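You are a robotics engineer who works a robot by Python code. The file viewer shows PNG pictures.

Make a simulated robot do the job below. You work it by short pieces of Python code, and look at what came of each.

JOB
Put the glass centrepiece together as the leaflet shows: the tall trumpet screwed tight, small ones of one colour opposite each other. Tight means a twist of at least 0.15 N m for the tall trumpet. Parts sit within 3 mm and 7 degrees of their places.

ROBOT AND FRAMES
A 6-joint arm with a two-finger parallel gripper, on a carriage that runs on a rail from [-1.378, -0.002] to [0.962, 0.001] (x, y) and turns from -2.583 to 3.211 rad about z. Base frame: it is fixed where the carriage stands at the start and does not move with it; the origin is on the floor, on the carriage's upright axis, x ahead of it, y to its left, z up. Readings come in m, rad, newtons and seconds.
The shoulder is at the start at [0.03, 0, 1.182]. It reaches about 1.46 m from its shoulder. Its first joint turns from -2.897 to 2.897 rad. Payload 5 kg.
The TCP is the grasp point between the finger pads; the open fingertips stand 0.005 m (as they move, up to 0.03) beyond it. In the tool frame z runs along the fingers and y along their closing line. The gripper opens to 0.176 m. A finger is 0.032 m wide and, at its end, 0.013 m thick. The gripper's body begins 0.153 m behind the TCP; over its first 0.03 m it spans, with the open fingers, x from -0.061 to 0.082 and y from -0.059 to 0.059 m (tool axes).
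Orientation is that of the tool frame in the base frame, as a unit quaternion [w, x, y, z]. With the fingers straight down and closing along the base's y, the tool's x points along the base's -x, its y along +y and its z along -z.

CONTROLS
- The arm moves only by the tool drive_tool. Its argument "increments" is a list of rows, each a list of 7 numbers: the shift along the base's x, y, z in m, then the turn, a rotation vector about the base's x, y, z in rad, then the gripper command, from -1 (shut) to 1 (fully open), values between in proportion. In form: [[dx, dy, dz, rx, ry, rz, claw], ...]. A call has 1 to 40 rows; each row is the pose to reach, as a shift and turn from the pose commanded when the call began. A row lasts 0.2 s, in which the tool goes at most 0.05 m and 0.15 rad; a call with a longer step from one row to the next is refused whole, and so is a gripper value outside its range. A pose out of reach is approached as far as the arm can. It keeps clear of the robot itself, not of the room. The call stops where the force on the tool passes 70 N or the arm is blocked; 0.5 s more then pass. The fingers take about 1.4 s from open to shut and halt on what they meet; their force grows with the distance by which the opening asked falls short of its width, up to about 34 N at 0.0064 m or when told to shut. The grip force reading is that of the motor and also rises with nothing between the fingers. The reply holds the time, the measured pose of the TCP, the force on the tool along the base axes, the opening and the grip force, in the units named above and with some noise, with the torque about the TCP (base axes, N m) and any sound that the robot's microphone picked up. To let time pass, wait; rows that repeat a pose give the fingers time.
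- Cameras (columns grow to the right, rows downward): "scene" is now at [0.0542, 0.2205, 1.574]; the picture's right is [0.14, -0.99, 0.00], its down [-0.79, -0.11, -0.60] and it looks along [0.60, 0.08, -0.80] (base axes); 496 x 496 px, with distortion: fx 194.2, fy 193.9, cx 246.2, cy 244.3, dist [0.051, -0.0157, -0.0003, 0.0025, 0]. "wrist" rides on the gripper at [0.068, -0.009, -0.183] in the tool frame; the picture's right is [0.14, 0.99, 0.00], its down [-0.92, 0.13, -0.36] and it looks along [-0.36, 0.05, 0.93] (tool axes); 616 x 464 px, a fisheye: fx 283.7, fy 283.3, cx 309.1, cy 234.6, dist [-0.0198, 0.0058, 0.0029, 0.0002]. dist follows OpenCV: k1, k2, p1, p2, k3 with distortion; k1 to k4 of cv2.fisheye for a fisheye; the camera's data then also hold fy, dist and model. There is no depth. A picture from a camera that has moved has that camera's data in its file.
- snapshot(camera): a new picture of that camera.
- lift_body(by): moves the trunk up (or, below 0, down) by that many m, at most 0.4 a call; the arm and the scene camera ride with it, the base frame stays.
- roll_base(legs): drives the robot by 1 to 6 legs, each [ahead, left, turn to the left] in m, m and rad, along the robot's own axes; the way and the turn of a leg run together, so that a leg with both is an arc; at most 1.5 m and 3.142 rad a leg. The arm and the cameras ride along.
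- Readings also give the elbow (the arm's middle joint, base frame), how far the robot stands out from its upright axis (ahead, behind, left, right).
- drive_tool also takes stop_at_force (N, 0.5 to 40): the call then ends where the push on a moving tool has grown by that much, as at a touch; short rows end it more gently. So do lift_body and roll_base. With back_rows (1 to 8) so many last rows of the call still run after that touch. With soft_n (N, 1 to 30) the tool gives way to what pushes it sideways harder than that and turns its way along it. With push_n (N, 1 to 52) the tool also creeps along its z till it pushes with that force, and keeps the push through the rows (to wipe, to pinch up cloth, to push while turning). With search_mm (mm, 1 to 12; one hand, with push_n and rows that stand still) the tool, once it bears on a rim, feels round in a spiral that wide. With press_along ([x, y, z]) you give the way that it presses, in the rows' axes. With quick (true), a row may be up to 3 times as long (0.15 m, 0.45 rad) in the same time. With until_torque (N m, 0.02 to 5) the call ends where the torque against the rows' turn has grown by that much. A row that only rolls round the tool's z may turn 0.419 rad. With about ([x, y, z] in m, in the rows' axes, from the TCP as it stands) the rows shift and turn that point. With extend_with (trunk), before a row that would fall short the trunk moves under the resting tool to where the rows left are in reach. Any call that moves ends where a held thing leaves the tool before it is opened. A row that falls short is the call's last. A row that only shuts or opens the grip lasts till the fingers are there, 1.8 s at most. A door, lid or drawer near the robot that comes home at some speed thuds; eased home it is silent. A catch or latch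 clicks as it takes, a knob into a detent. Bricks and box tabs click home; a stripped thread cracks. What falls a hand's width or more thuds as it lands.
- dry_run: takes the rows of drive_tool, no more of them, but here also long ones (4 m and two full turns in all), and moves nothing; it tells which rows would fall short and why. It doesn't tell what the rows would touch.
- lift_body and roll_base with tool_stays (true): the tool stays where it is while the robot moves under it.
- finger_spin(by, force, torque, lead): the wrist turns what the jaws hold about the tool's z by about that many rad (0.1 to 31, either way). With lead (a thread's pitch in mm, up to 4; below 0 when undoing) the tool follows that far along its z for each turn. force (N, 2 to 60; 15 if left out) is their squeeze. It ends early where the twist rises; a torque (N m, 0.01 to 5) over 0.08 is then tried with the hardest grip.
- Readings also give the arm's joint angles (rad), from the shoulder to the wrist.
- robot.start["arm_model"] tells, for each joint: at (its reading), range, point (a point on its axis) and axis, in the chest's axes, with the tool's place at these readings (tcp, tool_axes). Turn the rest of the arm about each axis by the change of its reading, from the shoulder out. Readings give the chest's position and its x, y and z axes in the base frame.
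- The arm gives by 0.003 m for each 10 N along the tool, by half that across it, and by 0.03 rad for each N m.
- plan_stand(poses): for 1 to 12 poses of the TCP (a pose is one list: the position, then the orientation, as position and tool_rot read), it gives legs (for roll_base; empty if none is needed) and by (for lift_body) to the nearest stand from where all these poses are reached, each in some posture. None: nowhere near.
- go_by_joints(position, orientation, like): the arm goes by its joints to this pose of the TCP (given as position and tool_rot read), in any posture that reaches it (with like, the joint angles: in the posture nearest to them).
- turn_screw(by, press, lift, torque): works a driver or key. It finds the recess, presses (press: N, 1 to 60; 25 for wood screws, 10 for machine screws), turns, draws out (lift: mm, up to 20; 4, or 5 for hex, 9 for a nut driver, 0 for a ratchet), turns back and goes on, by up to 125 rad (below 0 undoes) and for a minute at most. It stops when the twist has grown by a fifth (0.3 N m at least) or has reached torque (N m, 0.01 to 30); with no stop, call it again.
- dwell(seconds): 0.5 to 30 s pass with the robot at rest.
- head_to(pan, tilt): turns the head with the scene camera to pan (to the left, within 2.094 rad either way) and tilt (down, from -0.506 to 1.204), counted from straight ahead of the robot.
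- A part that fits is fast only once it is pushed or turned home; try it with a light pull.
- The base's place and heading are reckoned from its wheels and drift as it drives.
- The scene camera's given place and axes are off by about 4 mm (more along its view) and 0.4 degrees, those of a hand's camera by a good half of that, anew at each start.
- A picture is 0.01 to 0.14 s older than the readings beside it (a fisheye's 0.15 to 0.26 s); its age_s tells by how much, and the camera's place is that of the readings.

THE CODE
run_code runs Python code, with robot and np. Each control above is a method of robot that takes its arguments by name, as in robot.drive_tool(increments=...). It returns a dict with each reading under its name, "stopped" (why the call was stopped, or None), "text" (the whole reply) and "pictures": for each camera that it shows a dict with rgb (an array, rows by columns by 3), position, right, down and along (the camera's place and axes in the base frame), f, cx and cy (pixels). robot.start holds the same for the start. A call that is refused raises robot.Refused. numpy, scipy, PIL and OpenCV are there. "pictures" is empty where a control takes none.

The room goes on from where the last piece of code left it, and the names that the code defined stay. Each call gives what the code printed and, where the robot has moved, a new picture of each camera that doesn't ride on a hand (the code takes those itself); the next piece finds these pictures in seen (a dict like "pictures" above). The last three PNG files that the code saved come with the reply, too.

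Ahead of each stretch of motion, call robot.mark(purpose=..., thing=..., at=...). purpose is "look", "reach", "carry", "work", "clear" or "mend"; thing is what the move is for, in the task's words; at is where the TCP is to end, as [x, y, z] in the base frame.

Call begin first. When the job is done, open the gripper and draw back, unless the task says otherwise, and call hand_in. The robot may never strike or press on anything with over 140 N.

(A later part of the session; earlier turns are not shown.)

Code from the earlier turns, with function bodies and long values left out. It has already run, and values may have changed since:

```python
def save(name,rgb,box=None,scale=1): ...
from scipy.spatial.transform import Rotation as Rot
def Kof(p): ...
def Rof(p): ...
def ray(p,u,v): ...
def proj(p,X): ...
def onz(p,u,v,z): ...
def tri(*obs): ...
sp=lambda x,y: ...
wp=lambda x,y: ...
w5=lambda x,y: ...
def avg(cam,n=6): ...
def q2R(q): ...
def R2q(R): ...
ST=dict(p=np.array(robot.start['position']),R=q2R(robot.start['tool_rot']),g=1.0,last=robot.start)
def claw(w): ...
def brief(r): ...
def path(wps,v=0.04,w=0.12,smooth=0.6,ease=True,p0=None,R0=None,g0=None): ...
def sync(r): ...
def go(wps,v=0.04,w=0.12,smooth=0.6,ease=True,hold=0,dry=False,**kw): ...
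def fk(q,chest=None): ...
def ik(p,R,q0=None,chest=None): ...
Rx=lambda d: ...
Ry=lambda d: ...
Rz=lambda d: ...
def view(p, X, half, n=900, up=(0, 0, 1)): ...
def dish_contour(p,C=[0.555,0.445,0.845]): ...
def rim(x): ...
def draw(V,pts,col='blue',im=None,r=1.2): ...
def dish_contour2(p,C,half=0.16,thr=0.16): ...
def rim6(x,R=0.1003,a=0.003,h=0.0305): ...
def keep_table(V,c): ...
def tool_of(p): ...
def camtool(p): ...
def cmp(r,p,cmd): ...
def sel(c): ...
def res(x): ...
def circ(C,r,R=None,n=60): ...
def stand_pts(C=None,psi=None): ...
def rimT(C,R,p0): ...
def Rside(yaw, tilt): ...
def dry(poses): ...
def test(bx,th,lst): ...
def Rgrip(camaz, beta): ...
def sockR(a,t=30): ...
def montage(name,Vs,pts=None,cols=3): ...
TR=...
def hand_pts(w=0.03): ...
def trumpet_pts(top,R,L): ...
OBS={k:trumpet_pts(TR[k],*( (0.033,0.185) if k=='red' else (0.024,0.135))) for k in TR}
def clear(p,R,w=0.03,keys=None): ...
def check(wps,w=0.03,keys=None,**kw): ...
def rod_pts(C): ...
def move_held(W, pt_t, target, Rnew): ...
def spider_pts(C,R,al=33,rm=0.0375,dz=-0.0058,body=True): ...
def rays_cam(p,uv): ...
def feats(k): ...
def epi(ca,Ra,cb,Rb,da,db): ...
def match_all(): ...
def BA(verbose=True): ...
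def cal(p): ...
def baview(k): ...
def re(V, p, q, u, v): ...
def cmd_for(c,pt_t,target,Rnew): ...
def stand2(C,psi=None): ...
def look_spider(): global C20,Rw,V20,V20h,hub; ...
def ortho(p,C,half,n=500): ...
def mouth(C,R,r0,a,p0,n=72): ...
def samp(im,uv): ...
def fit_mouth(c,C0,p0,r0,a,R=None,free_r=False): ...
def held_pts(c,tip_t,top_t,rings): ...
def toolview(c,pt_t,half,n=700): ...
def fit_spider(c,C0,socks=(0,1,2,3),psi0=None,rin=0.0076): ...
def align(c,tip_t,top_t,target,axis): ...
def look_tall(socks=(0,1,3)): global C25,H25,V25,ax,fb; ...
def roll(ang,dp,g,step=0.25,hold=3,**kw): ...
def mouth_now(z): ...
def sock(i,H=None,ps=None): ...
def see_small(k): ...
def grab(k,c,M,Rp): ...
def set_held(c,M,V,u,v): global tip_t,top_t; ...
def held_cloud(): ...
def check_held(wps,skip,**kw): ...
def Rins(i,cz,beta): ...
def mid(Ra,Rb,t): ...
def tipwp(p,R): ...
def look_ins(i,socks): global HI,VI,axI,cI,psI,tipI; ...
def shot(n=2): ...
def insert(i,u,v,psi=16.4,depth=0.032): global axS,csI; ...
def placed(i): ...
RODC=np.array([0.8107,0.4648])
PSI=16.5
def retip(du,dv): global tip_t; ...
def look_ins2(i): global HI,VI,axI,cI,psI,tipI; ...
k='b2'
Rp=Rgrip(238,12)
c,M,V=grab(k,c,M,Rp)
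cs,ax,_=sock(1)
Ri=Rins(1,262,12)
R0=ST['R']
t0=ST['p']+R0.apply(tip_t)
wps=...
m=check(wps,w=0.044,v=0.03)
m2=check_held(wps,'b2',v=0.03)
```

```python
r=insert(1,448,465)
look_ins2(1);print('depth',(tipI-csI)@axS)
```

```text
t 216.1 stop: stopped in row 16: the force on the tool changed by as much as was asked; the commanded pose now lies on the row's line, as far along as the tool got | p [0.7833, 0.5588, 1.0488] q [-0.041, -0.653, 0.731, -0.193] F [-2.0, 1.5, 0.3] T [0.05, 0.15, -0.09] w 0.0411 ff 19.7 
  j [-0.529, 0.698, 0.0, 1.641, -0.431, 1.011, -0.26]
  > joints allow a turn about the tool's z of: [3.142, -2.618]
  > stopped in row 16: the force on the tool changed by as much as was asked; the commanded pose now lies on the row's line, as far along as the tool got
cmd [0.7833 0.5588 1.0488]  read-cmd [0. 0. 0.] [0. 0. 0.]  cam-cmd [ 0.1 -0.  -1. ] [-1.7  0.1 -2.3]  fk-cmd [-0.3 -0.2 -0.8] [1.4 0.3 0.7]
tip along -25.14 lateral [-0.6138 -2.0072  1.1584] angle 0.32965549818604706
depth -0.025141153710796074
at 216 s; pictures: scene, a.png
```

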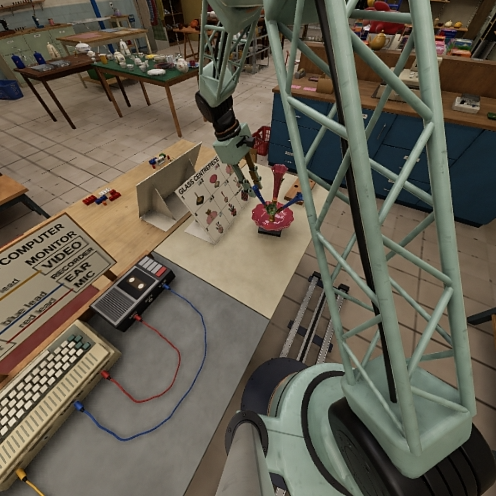

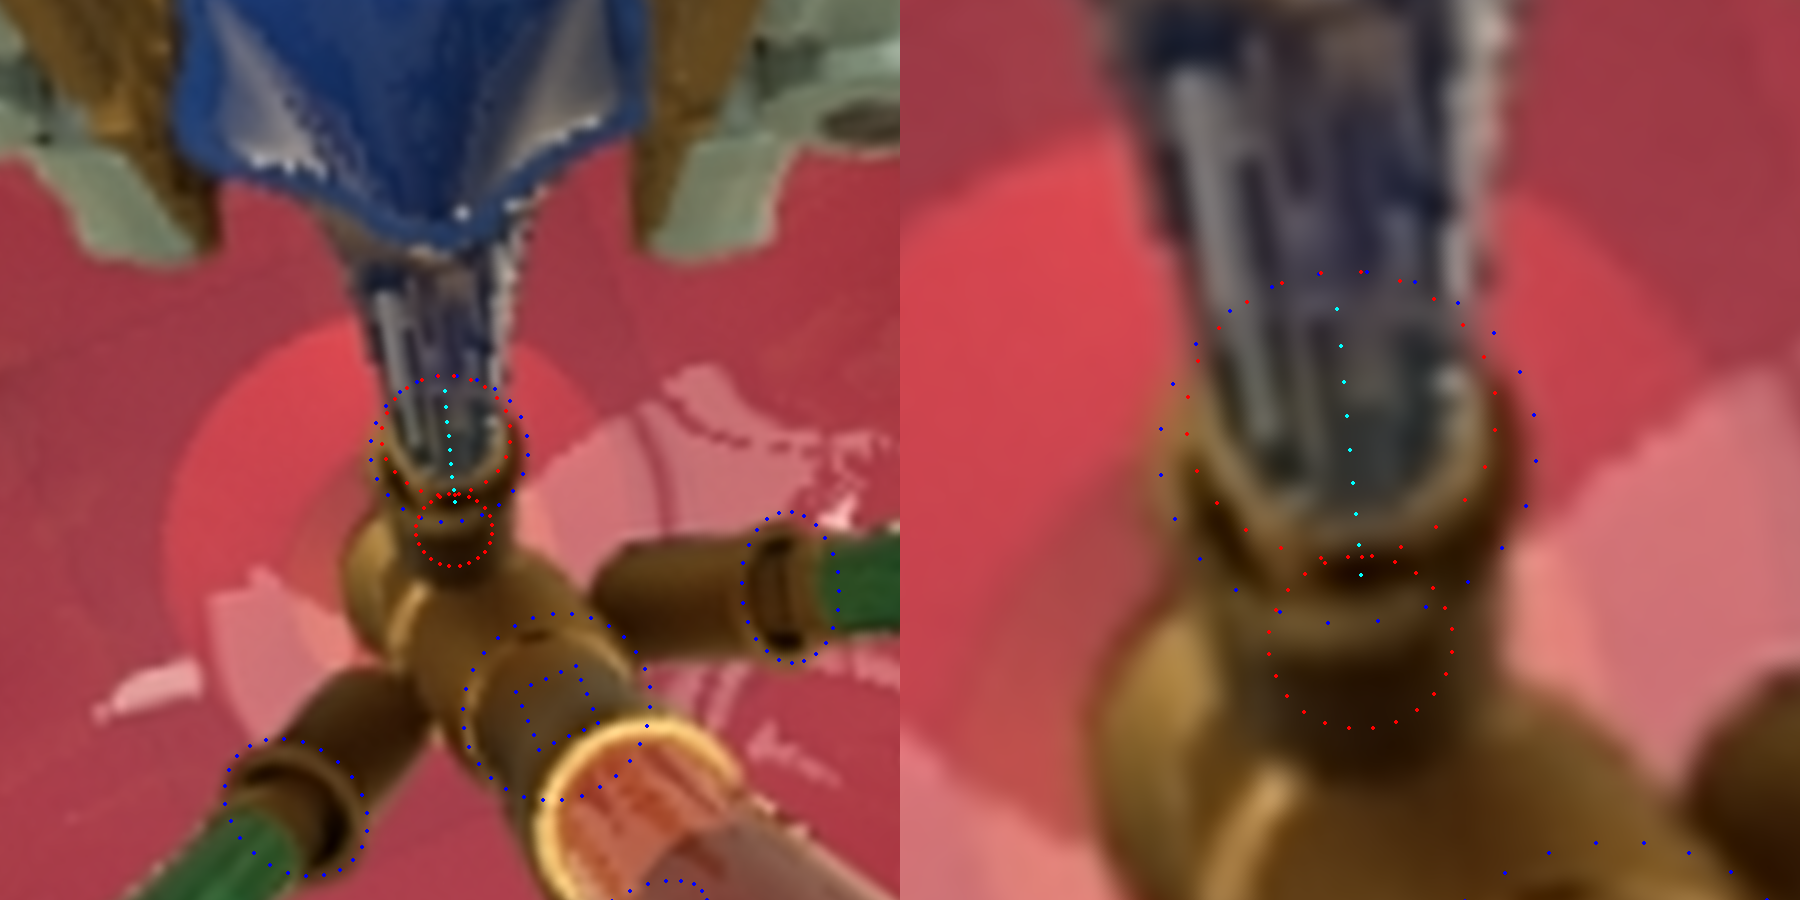

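```python
OBS['s1']=placed(1)
endp=np.array([0.79,0.58,1.29])
robot.mark(purpose='clear',thing='blue trumpet',at=[float(x) for x in endp])
r=go([(None,None,claw(0.072))],hold=1)
cA=shot()
wps=[(ST['p']+0.07*sockR(PSI+90,33).apply([0,0,1]),None,None),(endp,mid(ST['R'],Rgrip(262,0),0.5),1.0)]
m=check(wps,w=0.072,v=0.03,smooth=0.5);assert min(v for kk,v in m.items() if kk!='s1')>0.03 and m['s1']>0.004
r=go(wps,v=0.03,smooth=0.5,hold=3)
cF=shot(4);PF=avg('scene',4)
VF=view(cF,[*RODC,1.0],0.19,1200,up=(0,1,0));save('a.png',VF['rgb'])
save('b.png',view(PF,[*RODC,0.98],0.24,1000)['rgb'])
```

```text
t 217.1 stop: None | p [0.7833, 0.5588, 1.0488] q [-0.041, -0.653, 0.731, -0.193] F [0.6, 0.6, 0.4] T [0.0, 0.04, -0.01] w 0.0719 ff 0.0 
  j [-0.529, 0.698, 0.0, 1.642, -0.431, 1.011, -0.26]
  > mean force: [-0.52, -0.28, 0.0]
  > joints allow a turn about the tool's z of: [3.142, -2.618]
cmd [0.7833 0.5588 1.0488]  read-cmd [0. 0. 0.] [0. 0. 0.]  cam-cmd [ 0.1 -0.  -1.1] [-1.7 -0.5 -1.9]  fk-cmd [-0.8 -0.6 -1.2] [0.6 1.  0.8]
11 {'red': 0.06, 'dish': 0.115, 'rod': 0.095, 'leaflet': 0.149, 'spider': 0.095, 's0': 0.065, 's2': 0.086, 's3': 0.134, 's1': 0.008} every row is in reach
t 220.0 stop: None | p [0.7898, 0.5808, 1.2902] q [-0.017, -0.659, 0.745, -0.099] F [-0.4, 0.2, 0.5] T [0.0, -0.02, -0.03] w 0.1761 ff 0.1 
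  j [-0.469, 0.511, 0.0, 1.389, -0.197, 1.307, -0.522]
  > mean force: [-0.07, -0.25, 0.5]
  > joints allow a turn about the tool's z of: [3.491, -2.443]
cmd [0.79 0.58 1.29]  read-cmd [-0.2  0.8  0.2] [ 1.5 -7.7  4.6]  cam-cmd [-0.8 -0.2 -0.7] [ 2.2 -8.6  6.3]  fk-cmd [-0.3 -0.  -0.4] [ 4.3 -8.5  5.5]
at 220 s; pictures: scene, a.png, b.png
```

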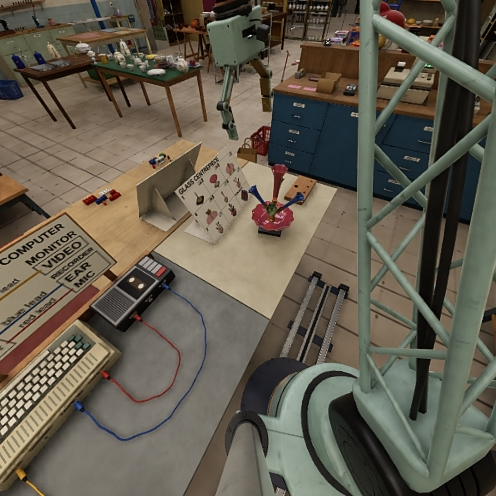

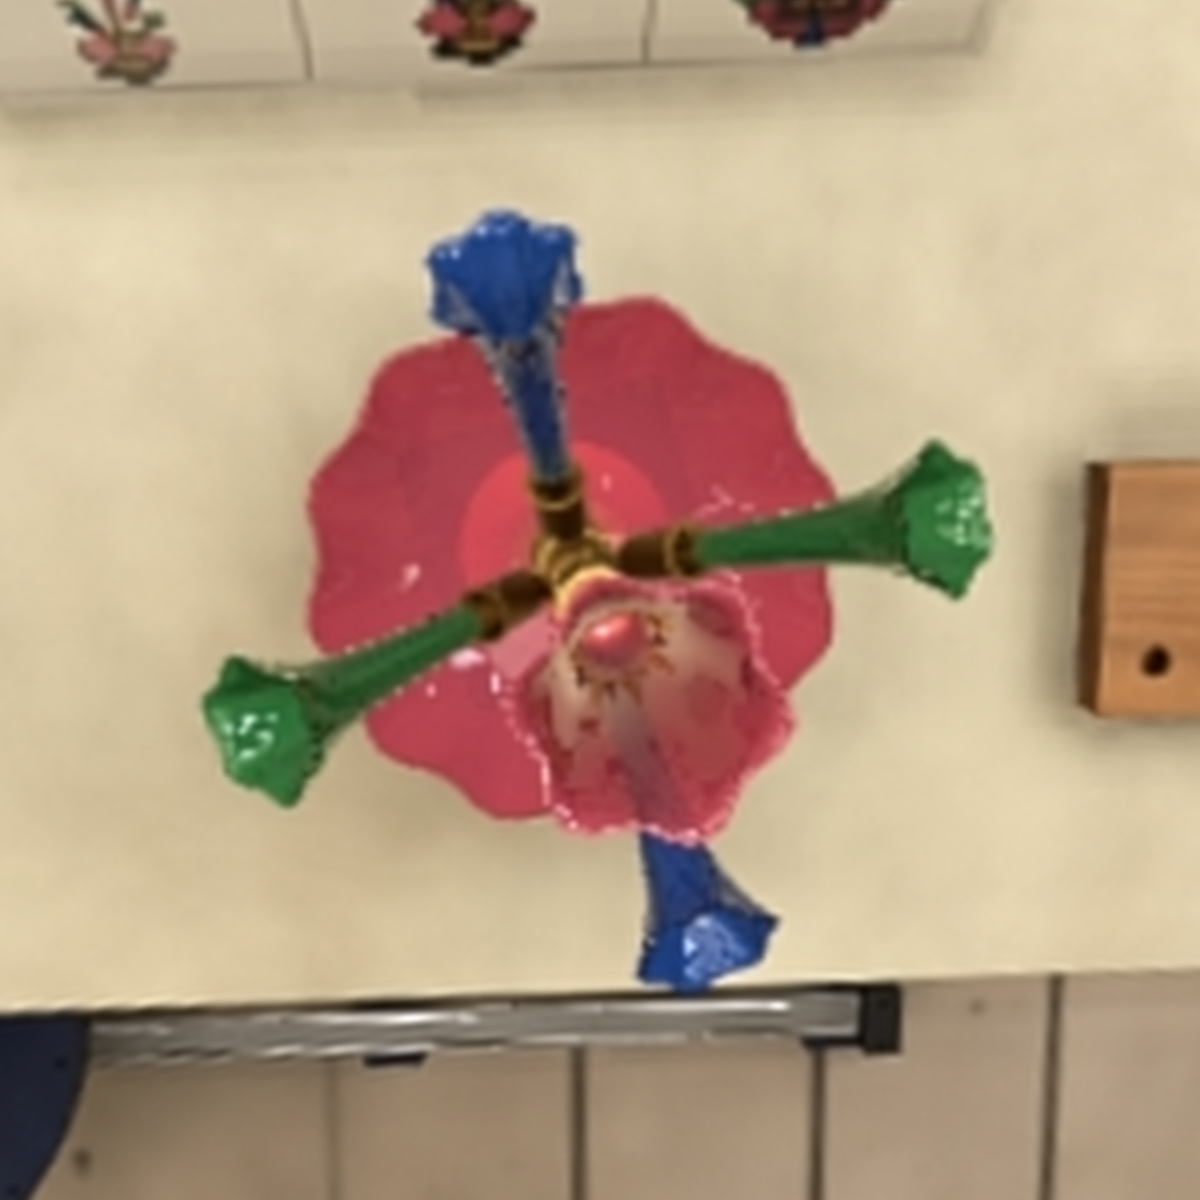

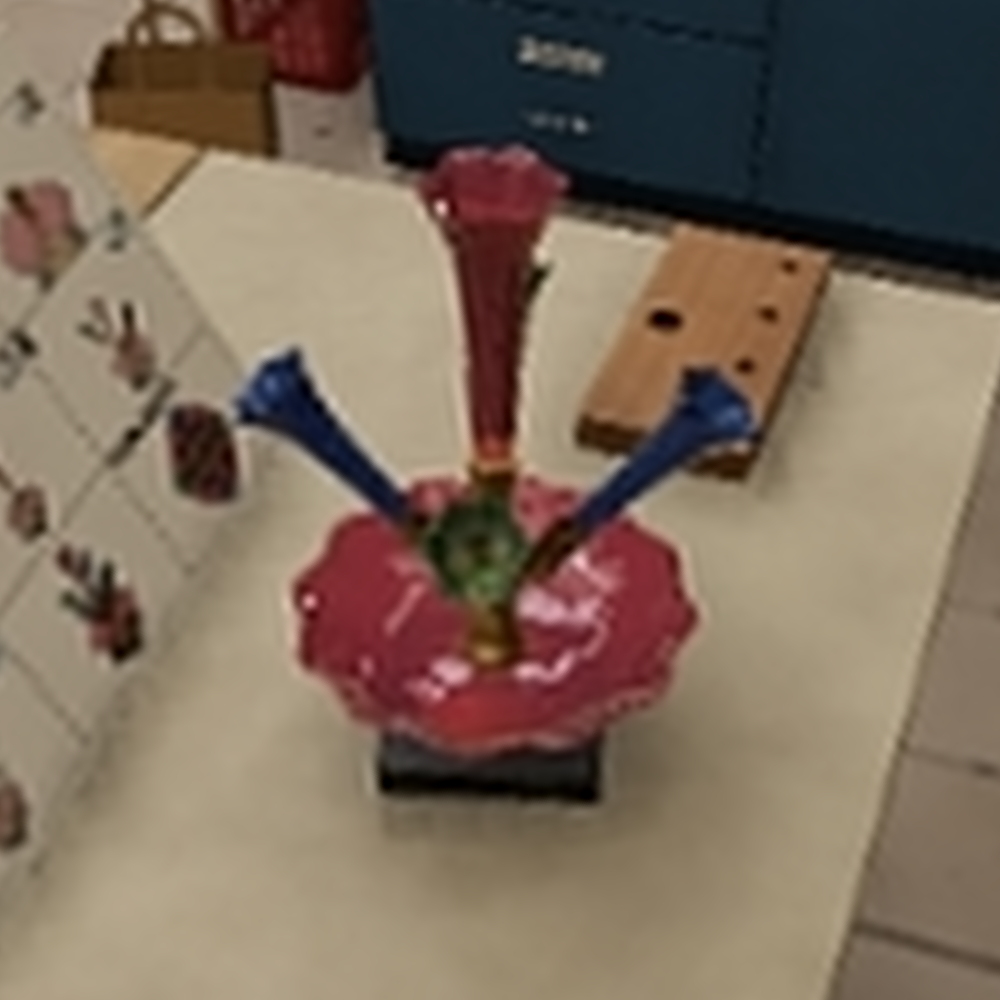

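```python
P_=[]
for i,q in enumerate([(945,519),(503,277),(258,731),(707,948)]):
    cs,ax,_=sock(i);foot=cs-0.026*ax;o,d=ray(VF,*q);b_=(o-foot)@d;t=-b_-np.sqrt(b_**2-((o-foot)@(o-foot)-0.1335**2));X=o+t*d;a=(X-foot)/0.1335
    print(i,X,'tilt',np.degrees(np.arccos(a[2])).round(1),'off socket axis',np.degrees(np.arccos(a@ax)).round(1))
    R=Rot.align_vectors([a],[[0,0,1]])[0];P_+= [circ(X,0.022,R,24),circ(foot+0.036*a,0.0083,R,12)]
P_+=[circ([*RODC,1.149],0.03),circ([*RODC,0.9035],0.1005,n=100)]
im1=draw(VF,np.vstack(P_),'yellow',r=1.5);im1.save('a.png')
draw(view(PF,[*RODC,0.98],0.2,1000),np.vstack(P_),'yellow',r=1.5).save('b.png')
```

```text
0 [0.9088 0.4939 1.0403] tilt 36.5 off socket axis 3.0
1 [0.7801 0.5629 1.04  ] tilt 36.8 off socket axis 3.3
2 [0.7077 0.4333 1.0361] tilt 39.5 off socket axis 6.0
3 [0.8402 0.363  1.0374] tilt 38.5 off socket axis 5.0
at 220 s; pictures: a.png, b.png
```

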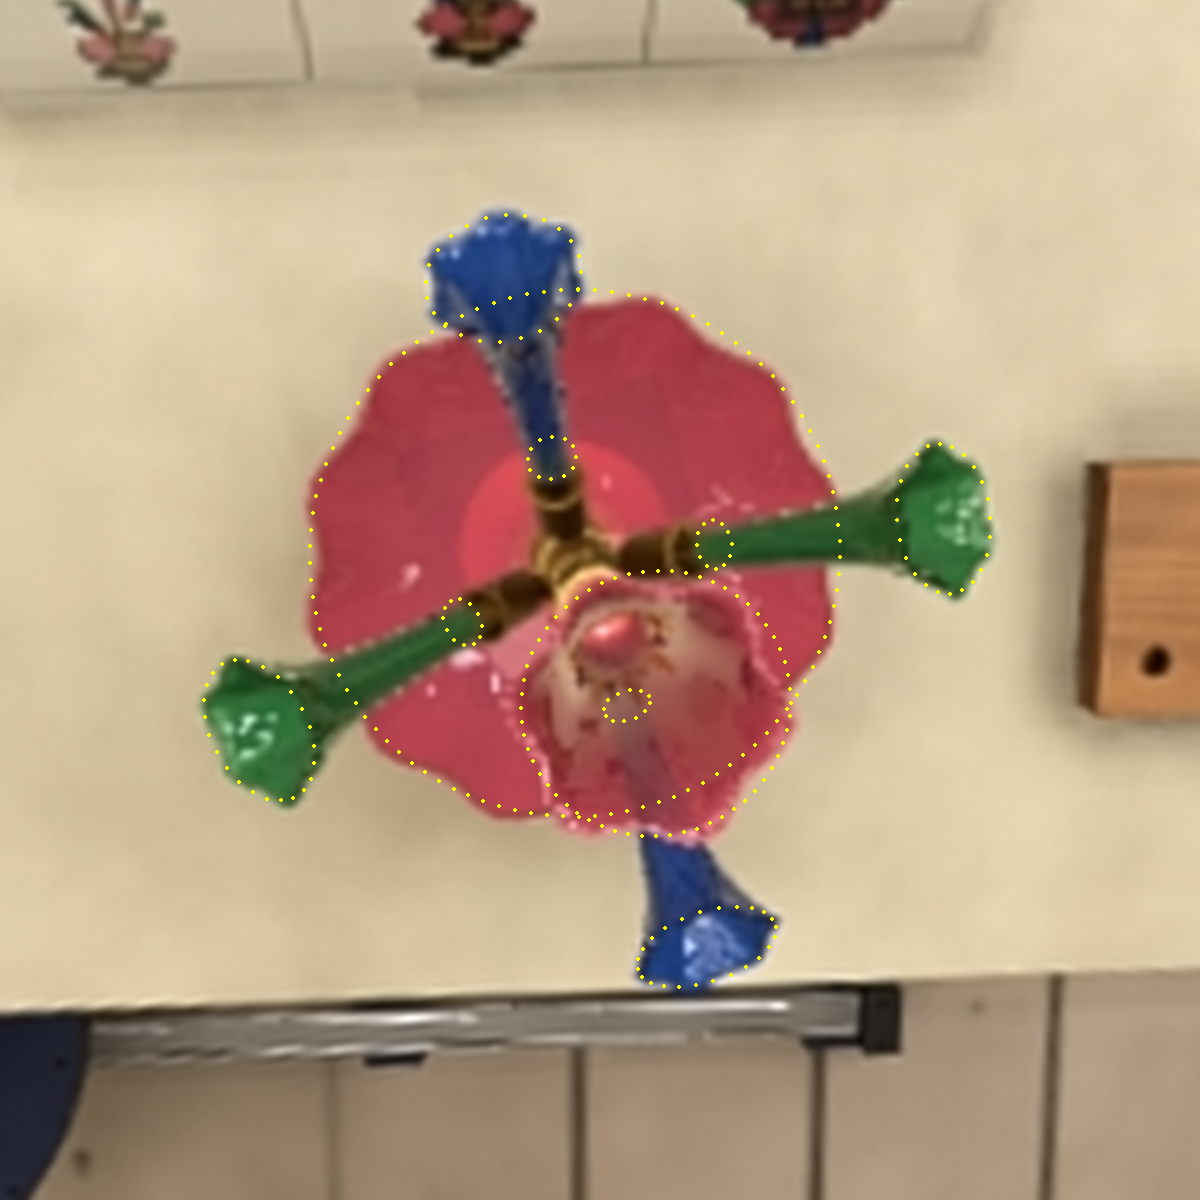

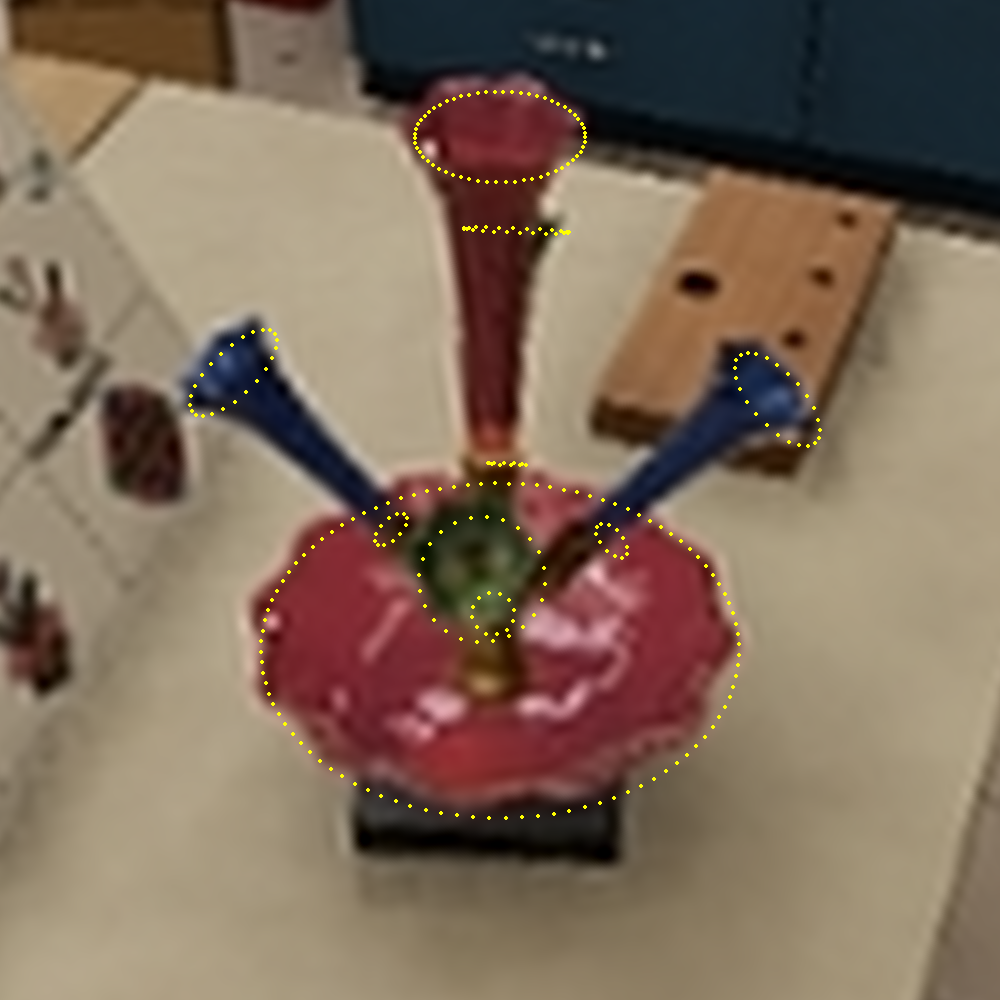

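Request:
hand_in()

```text
Handed in.
```

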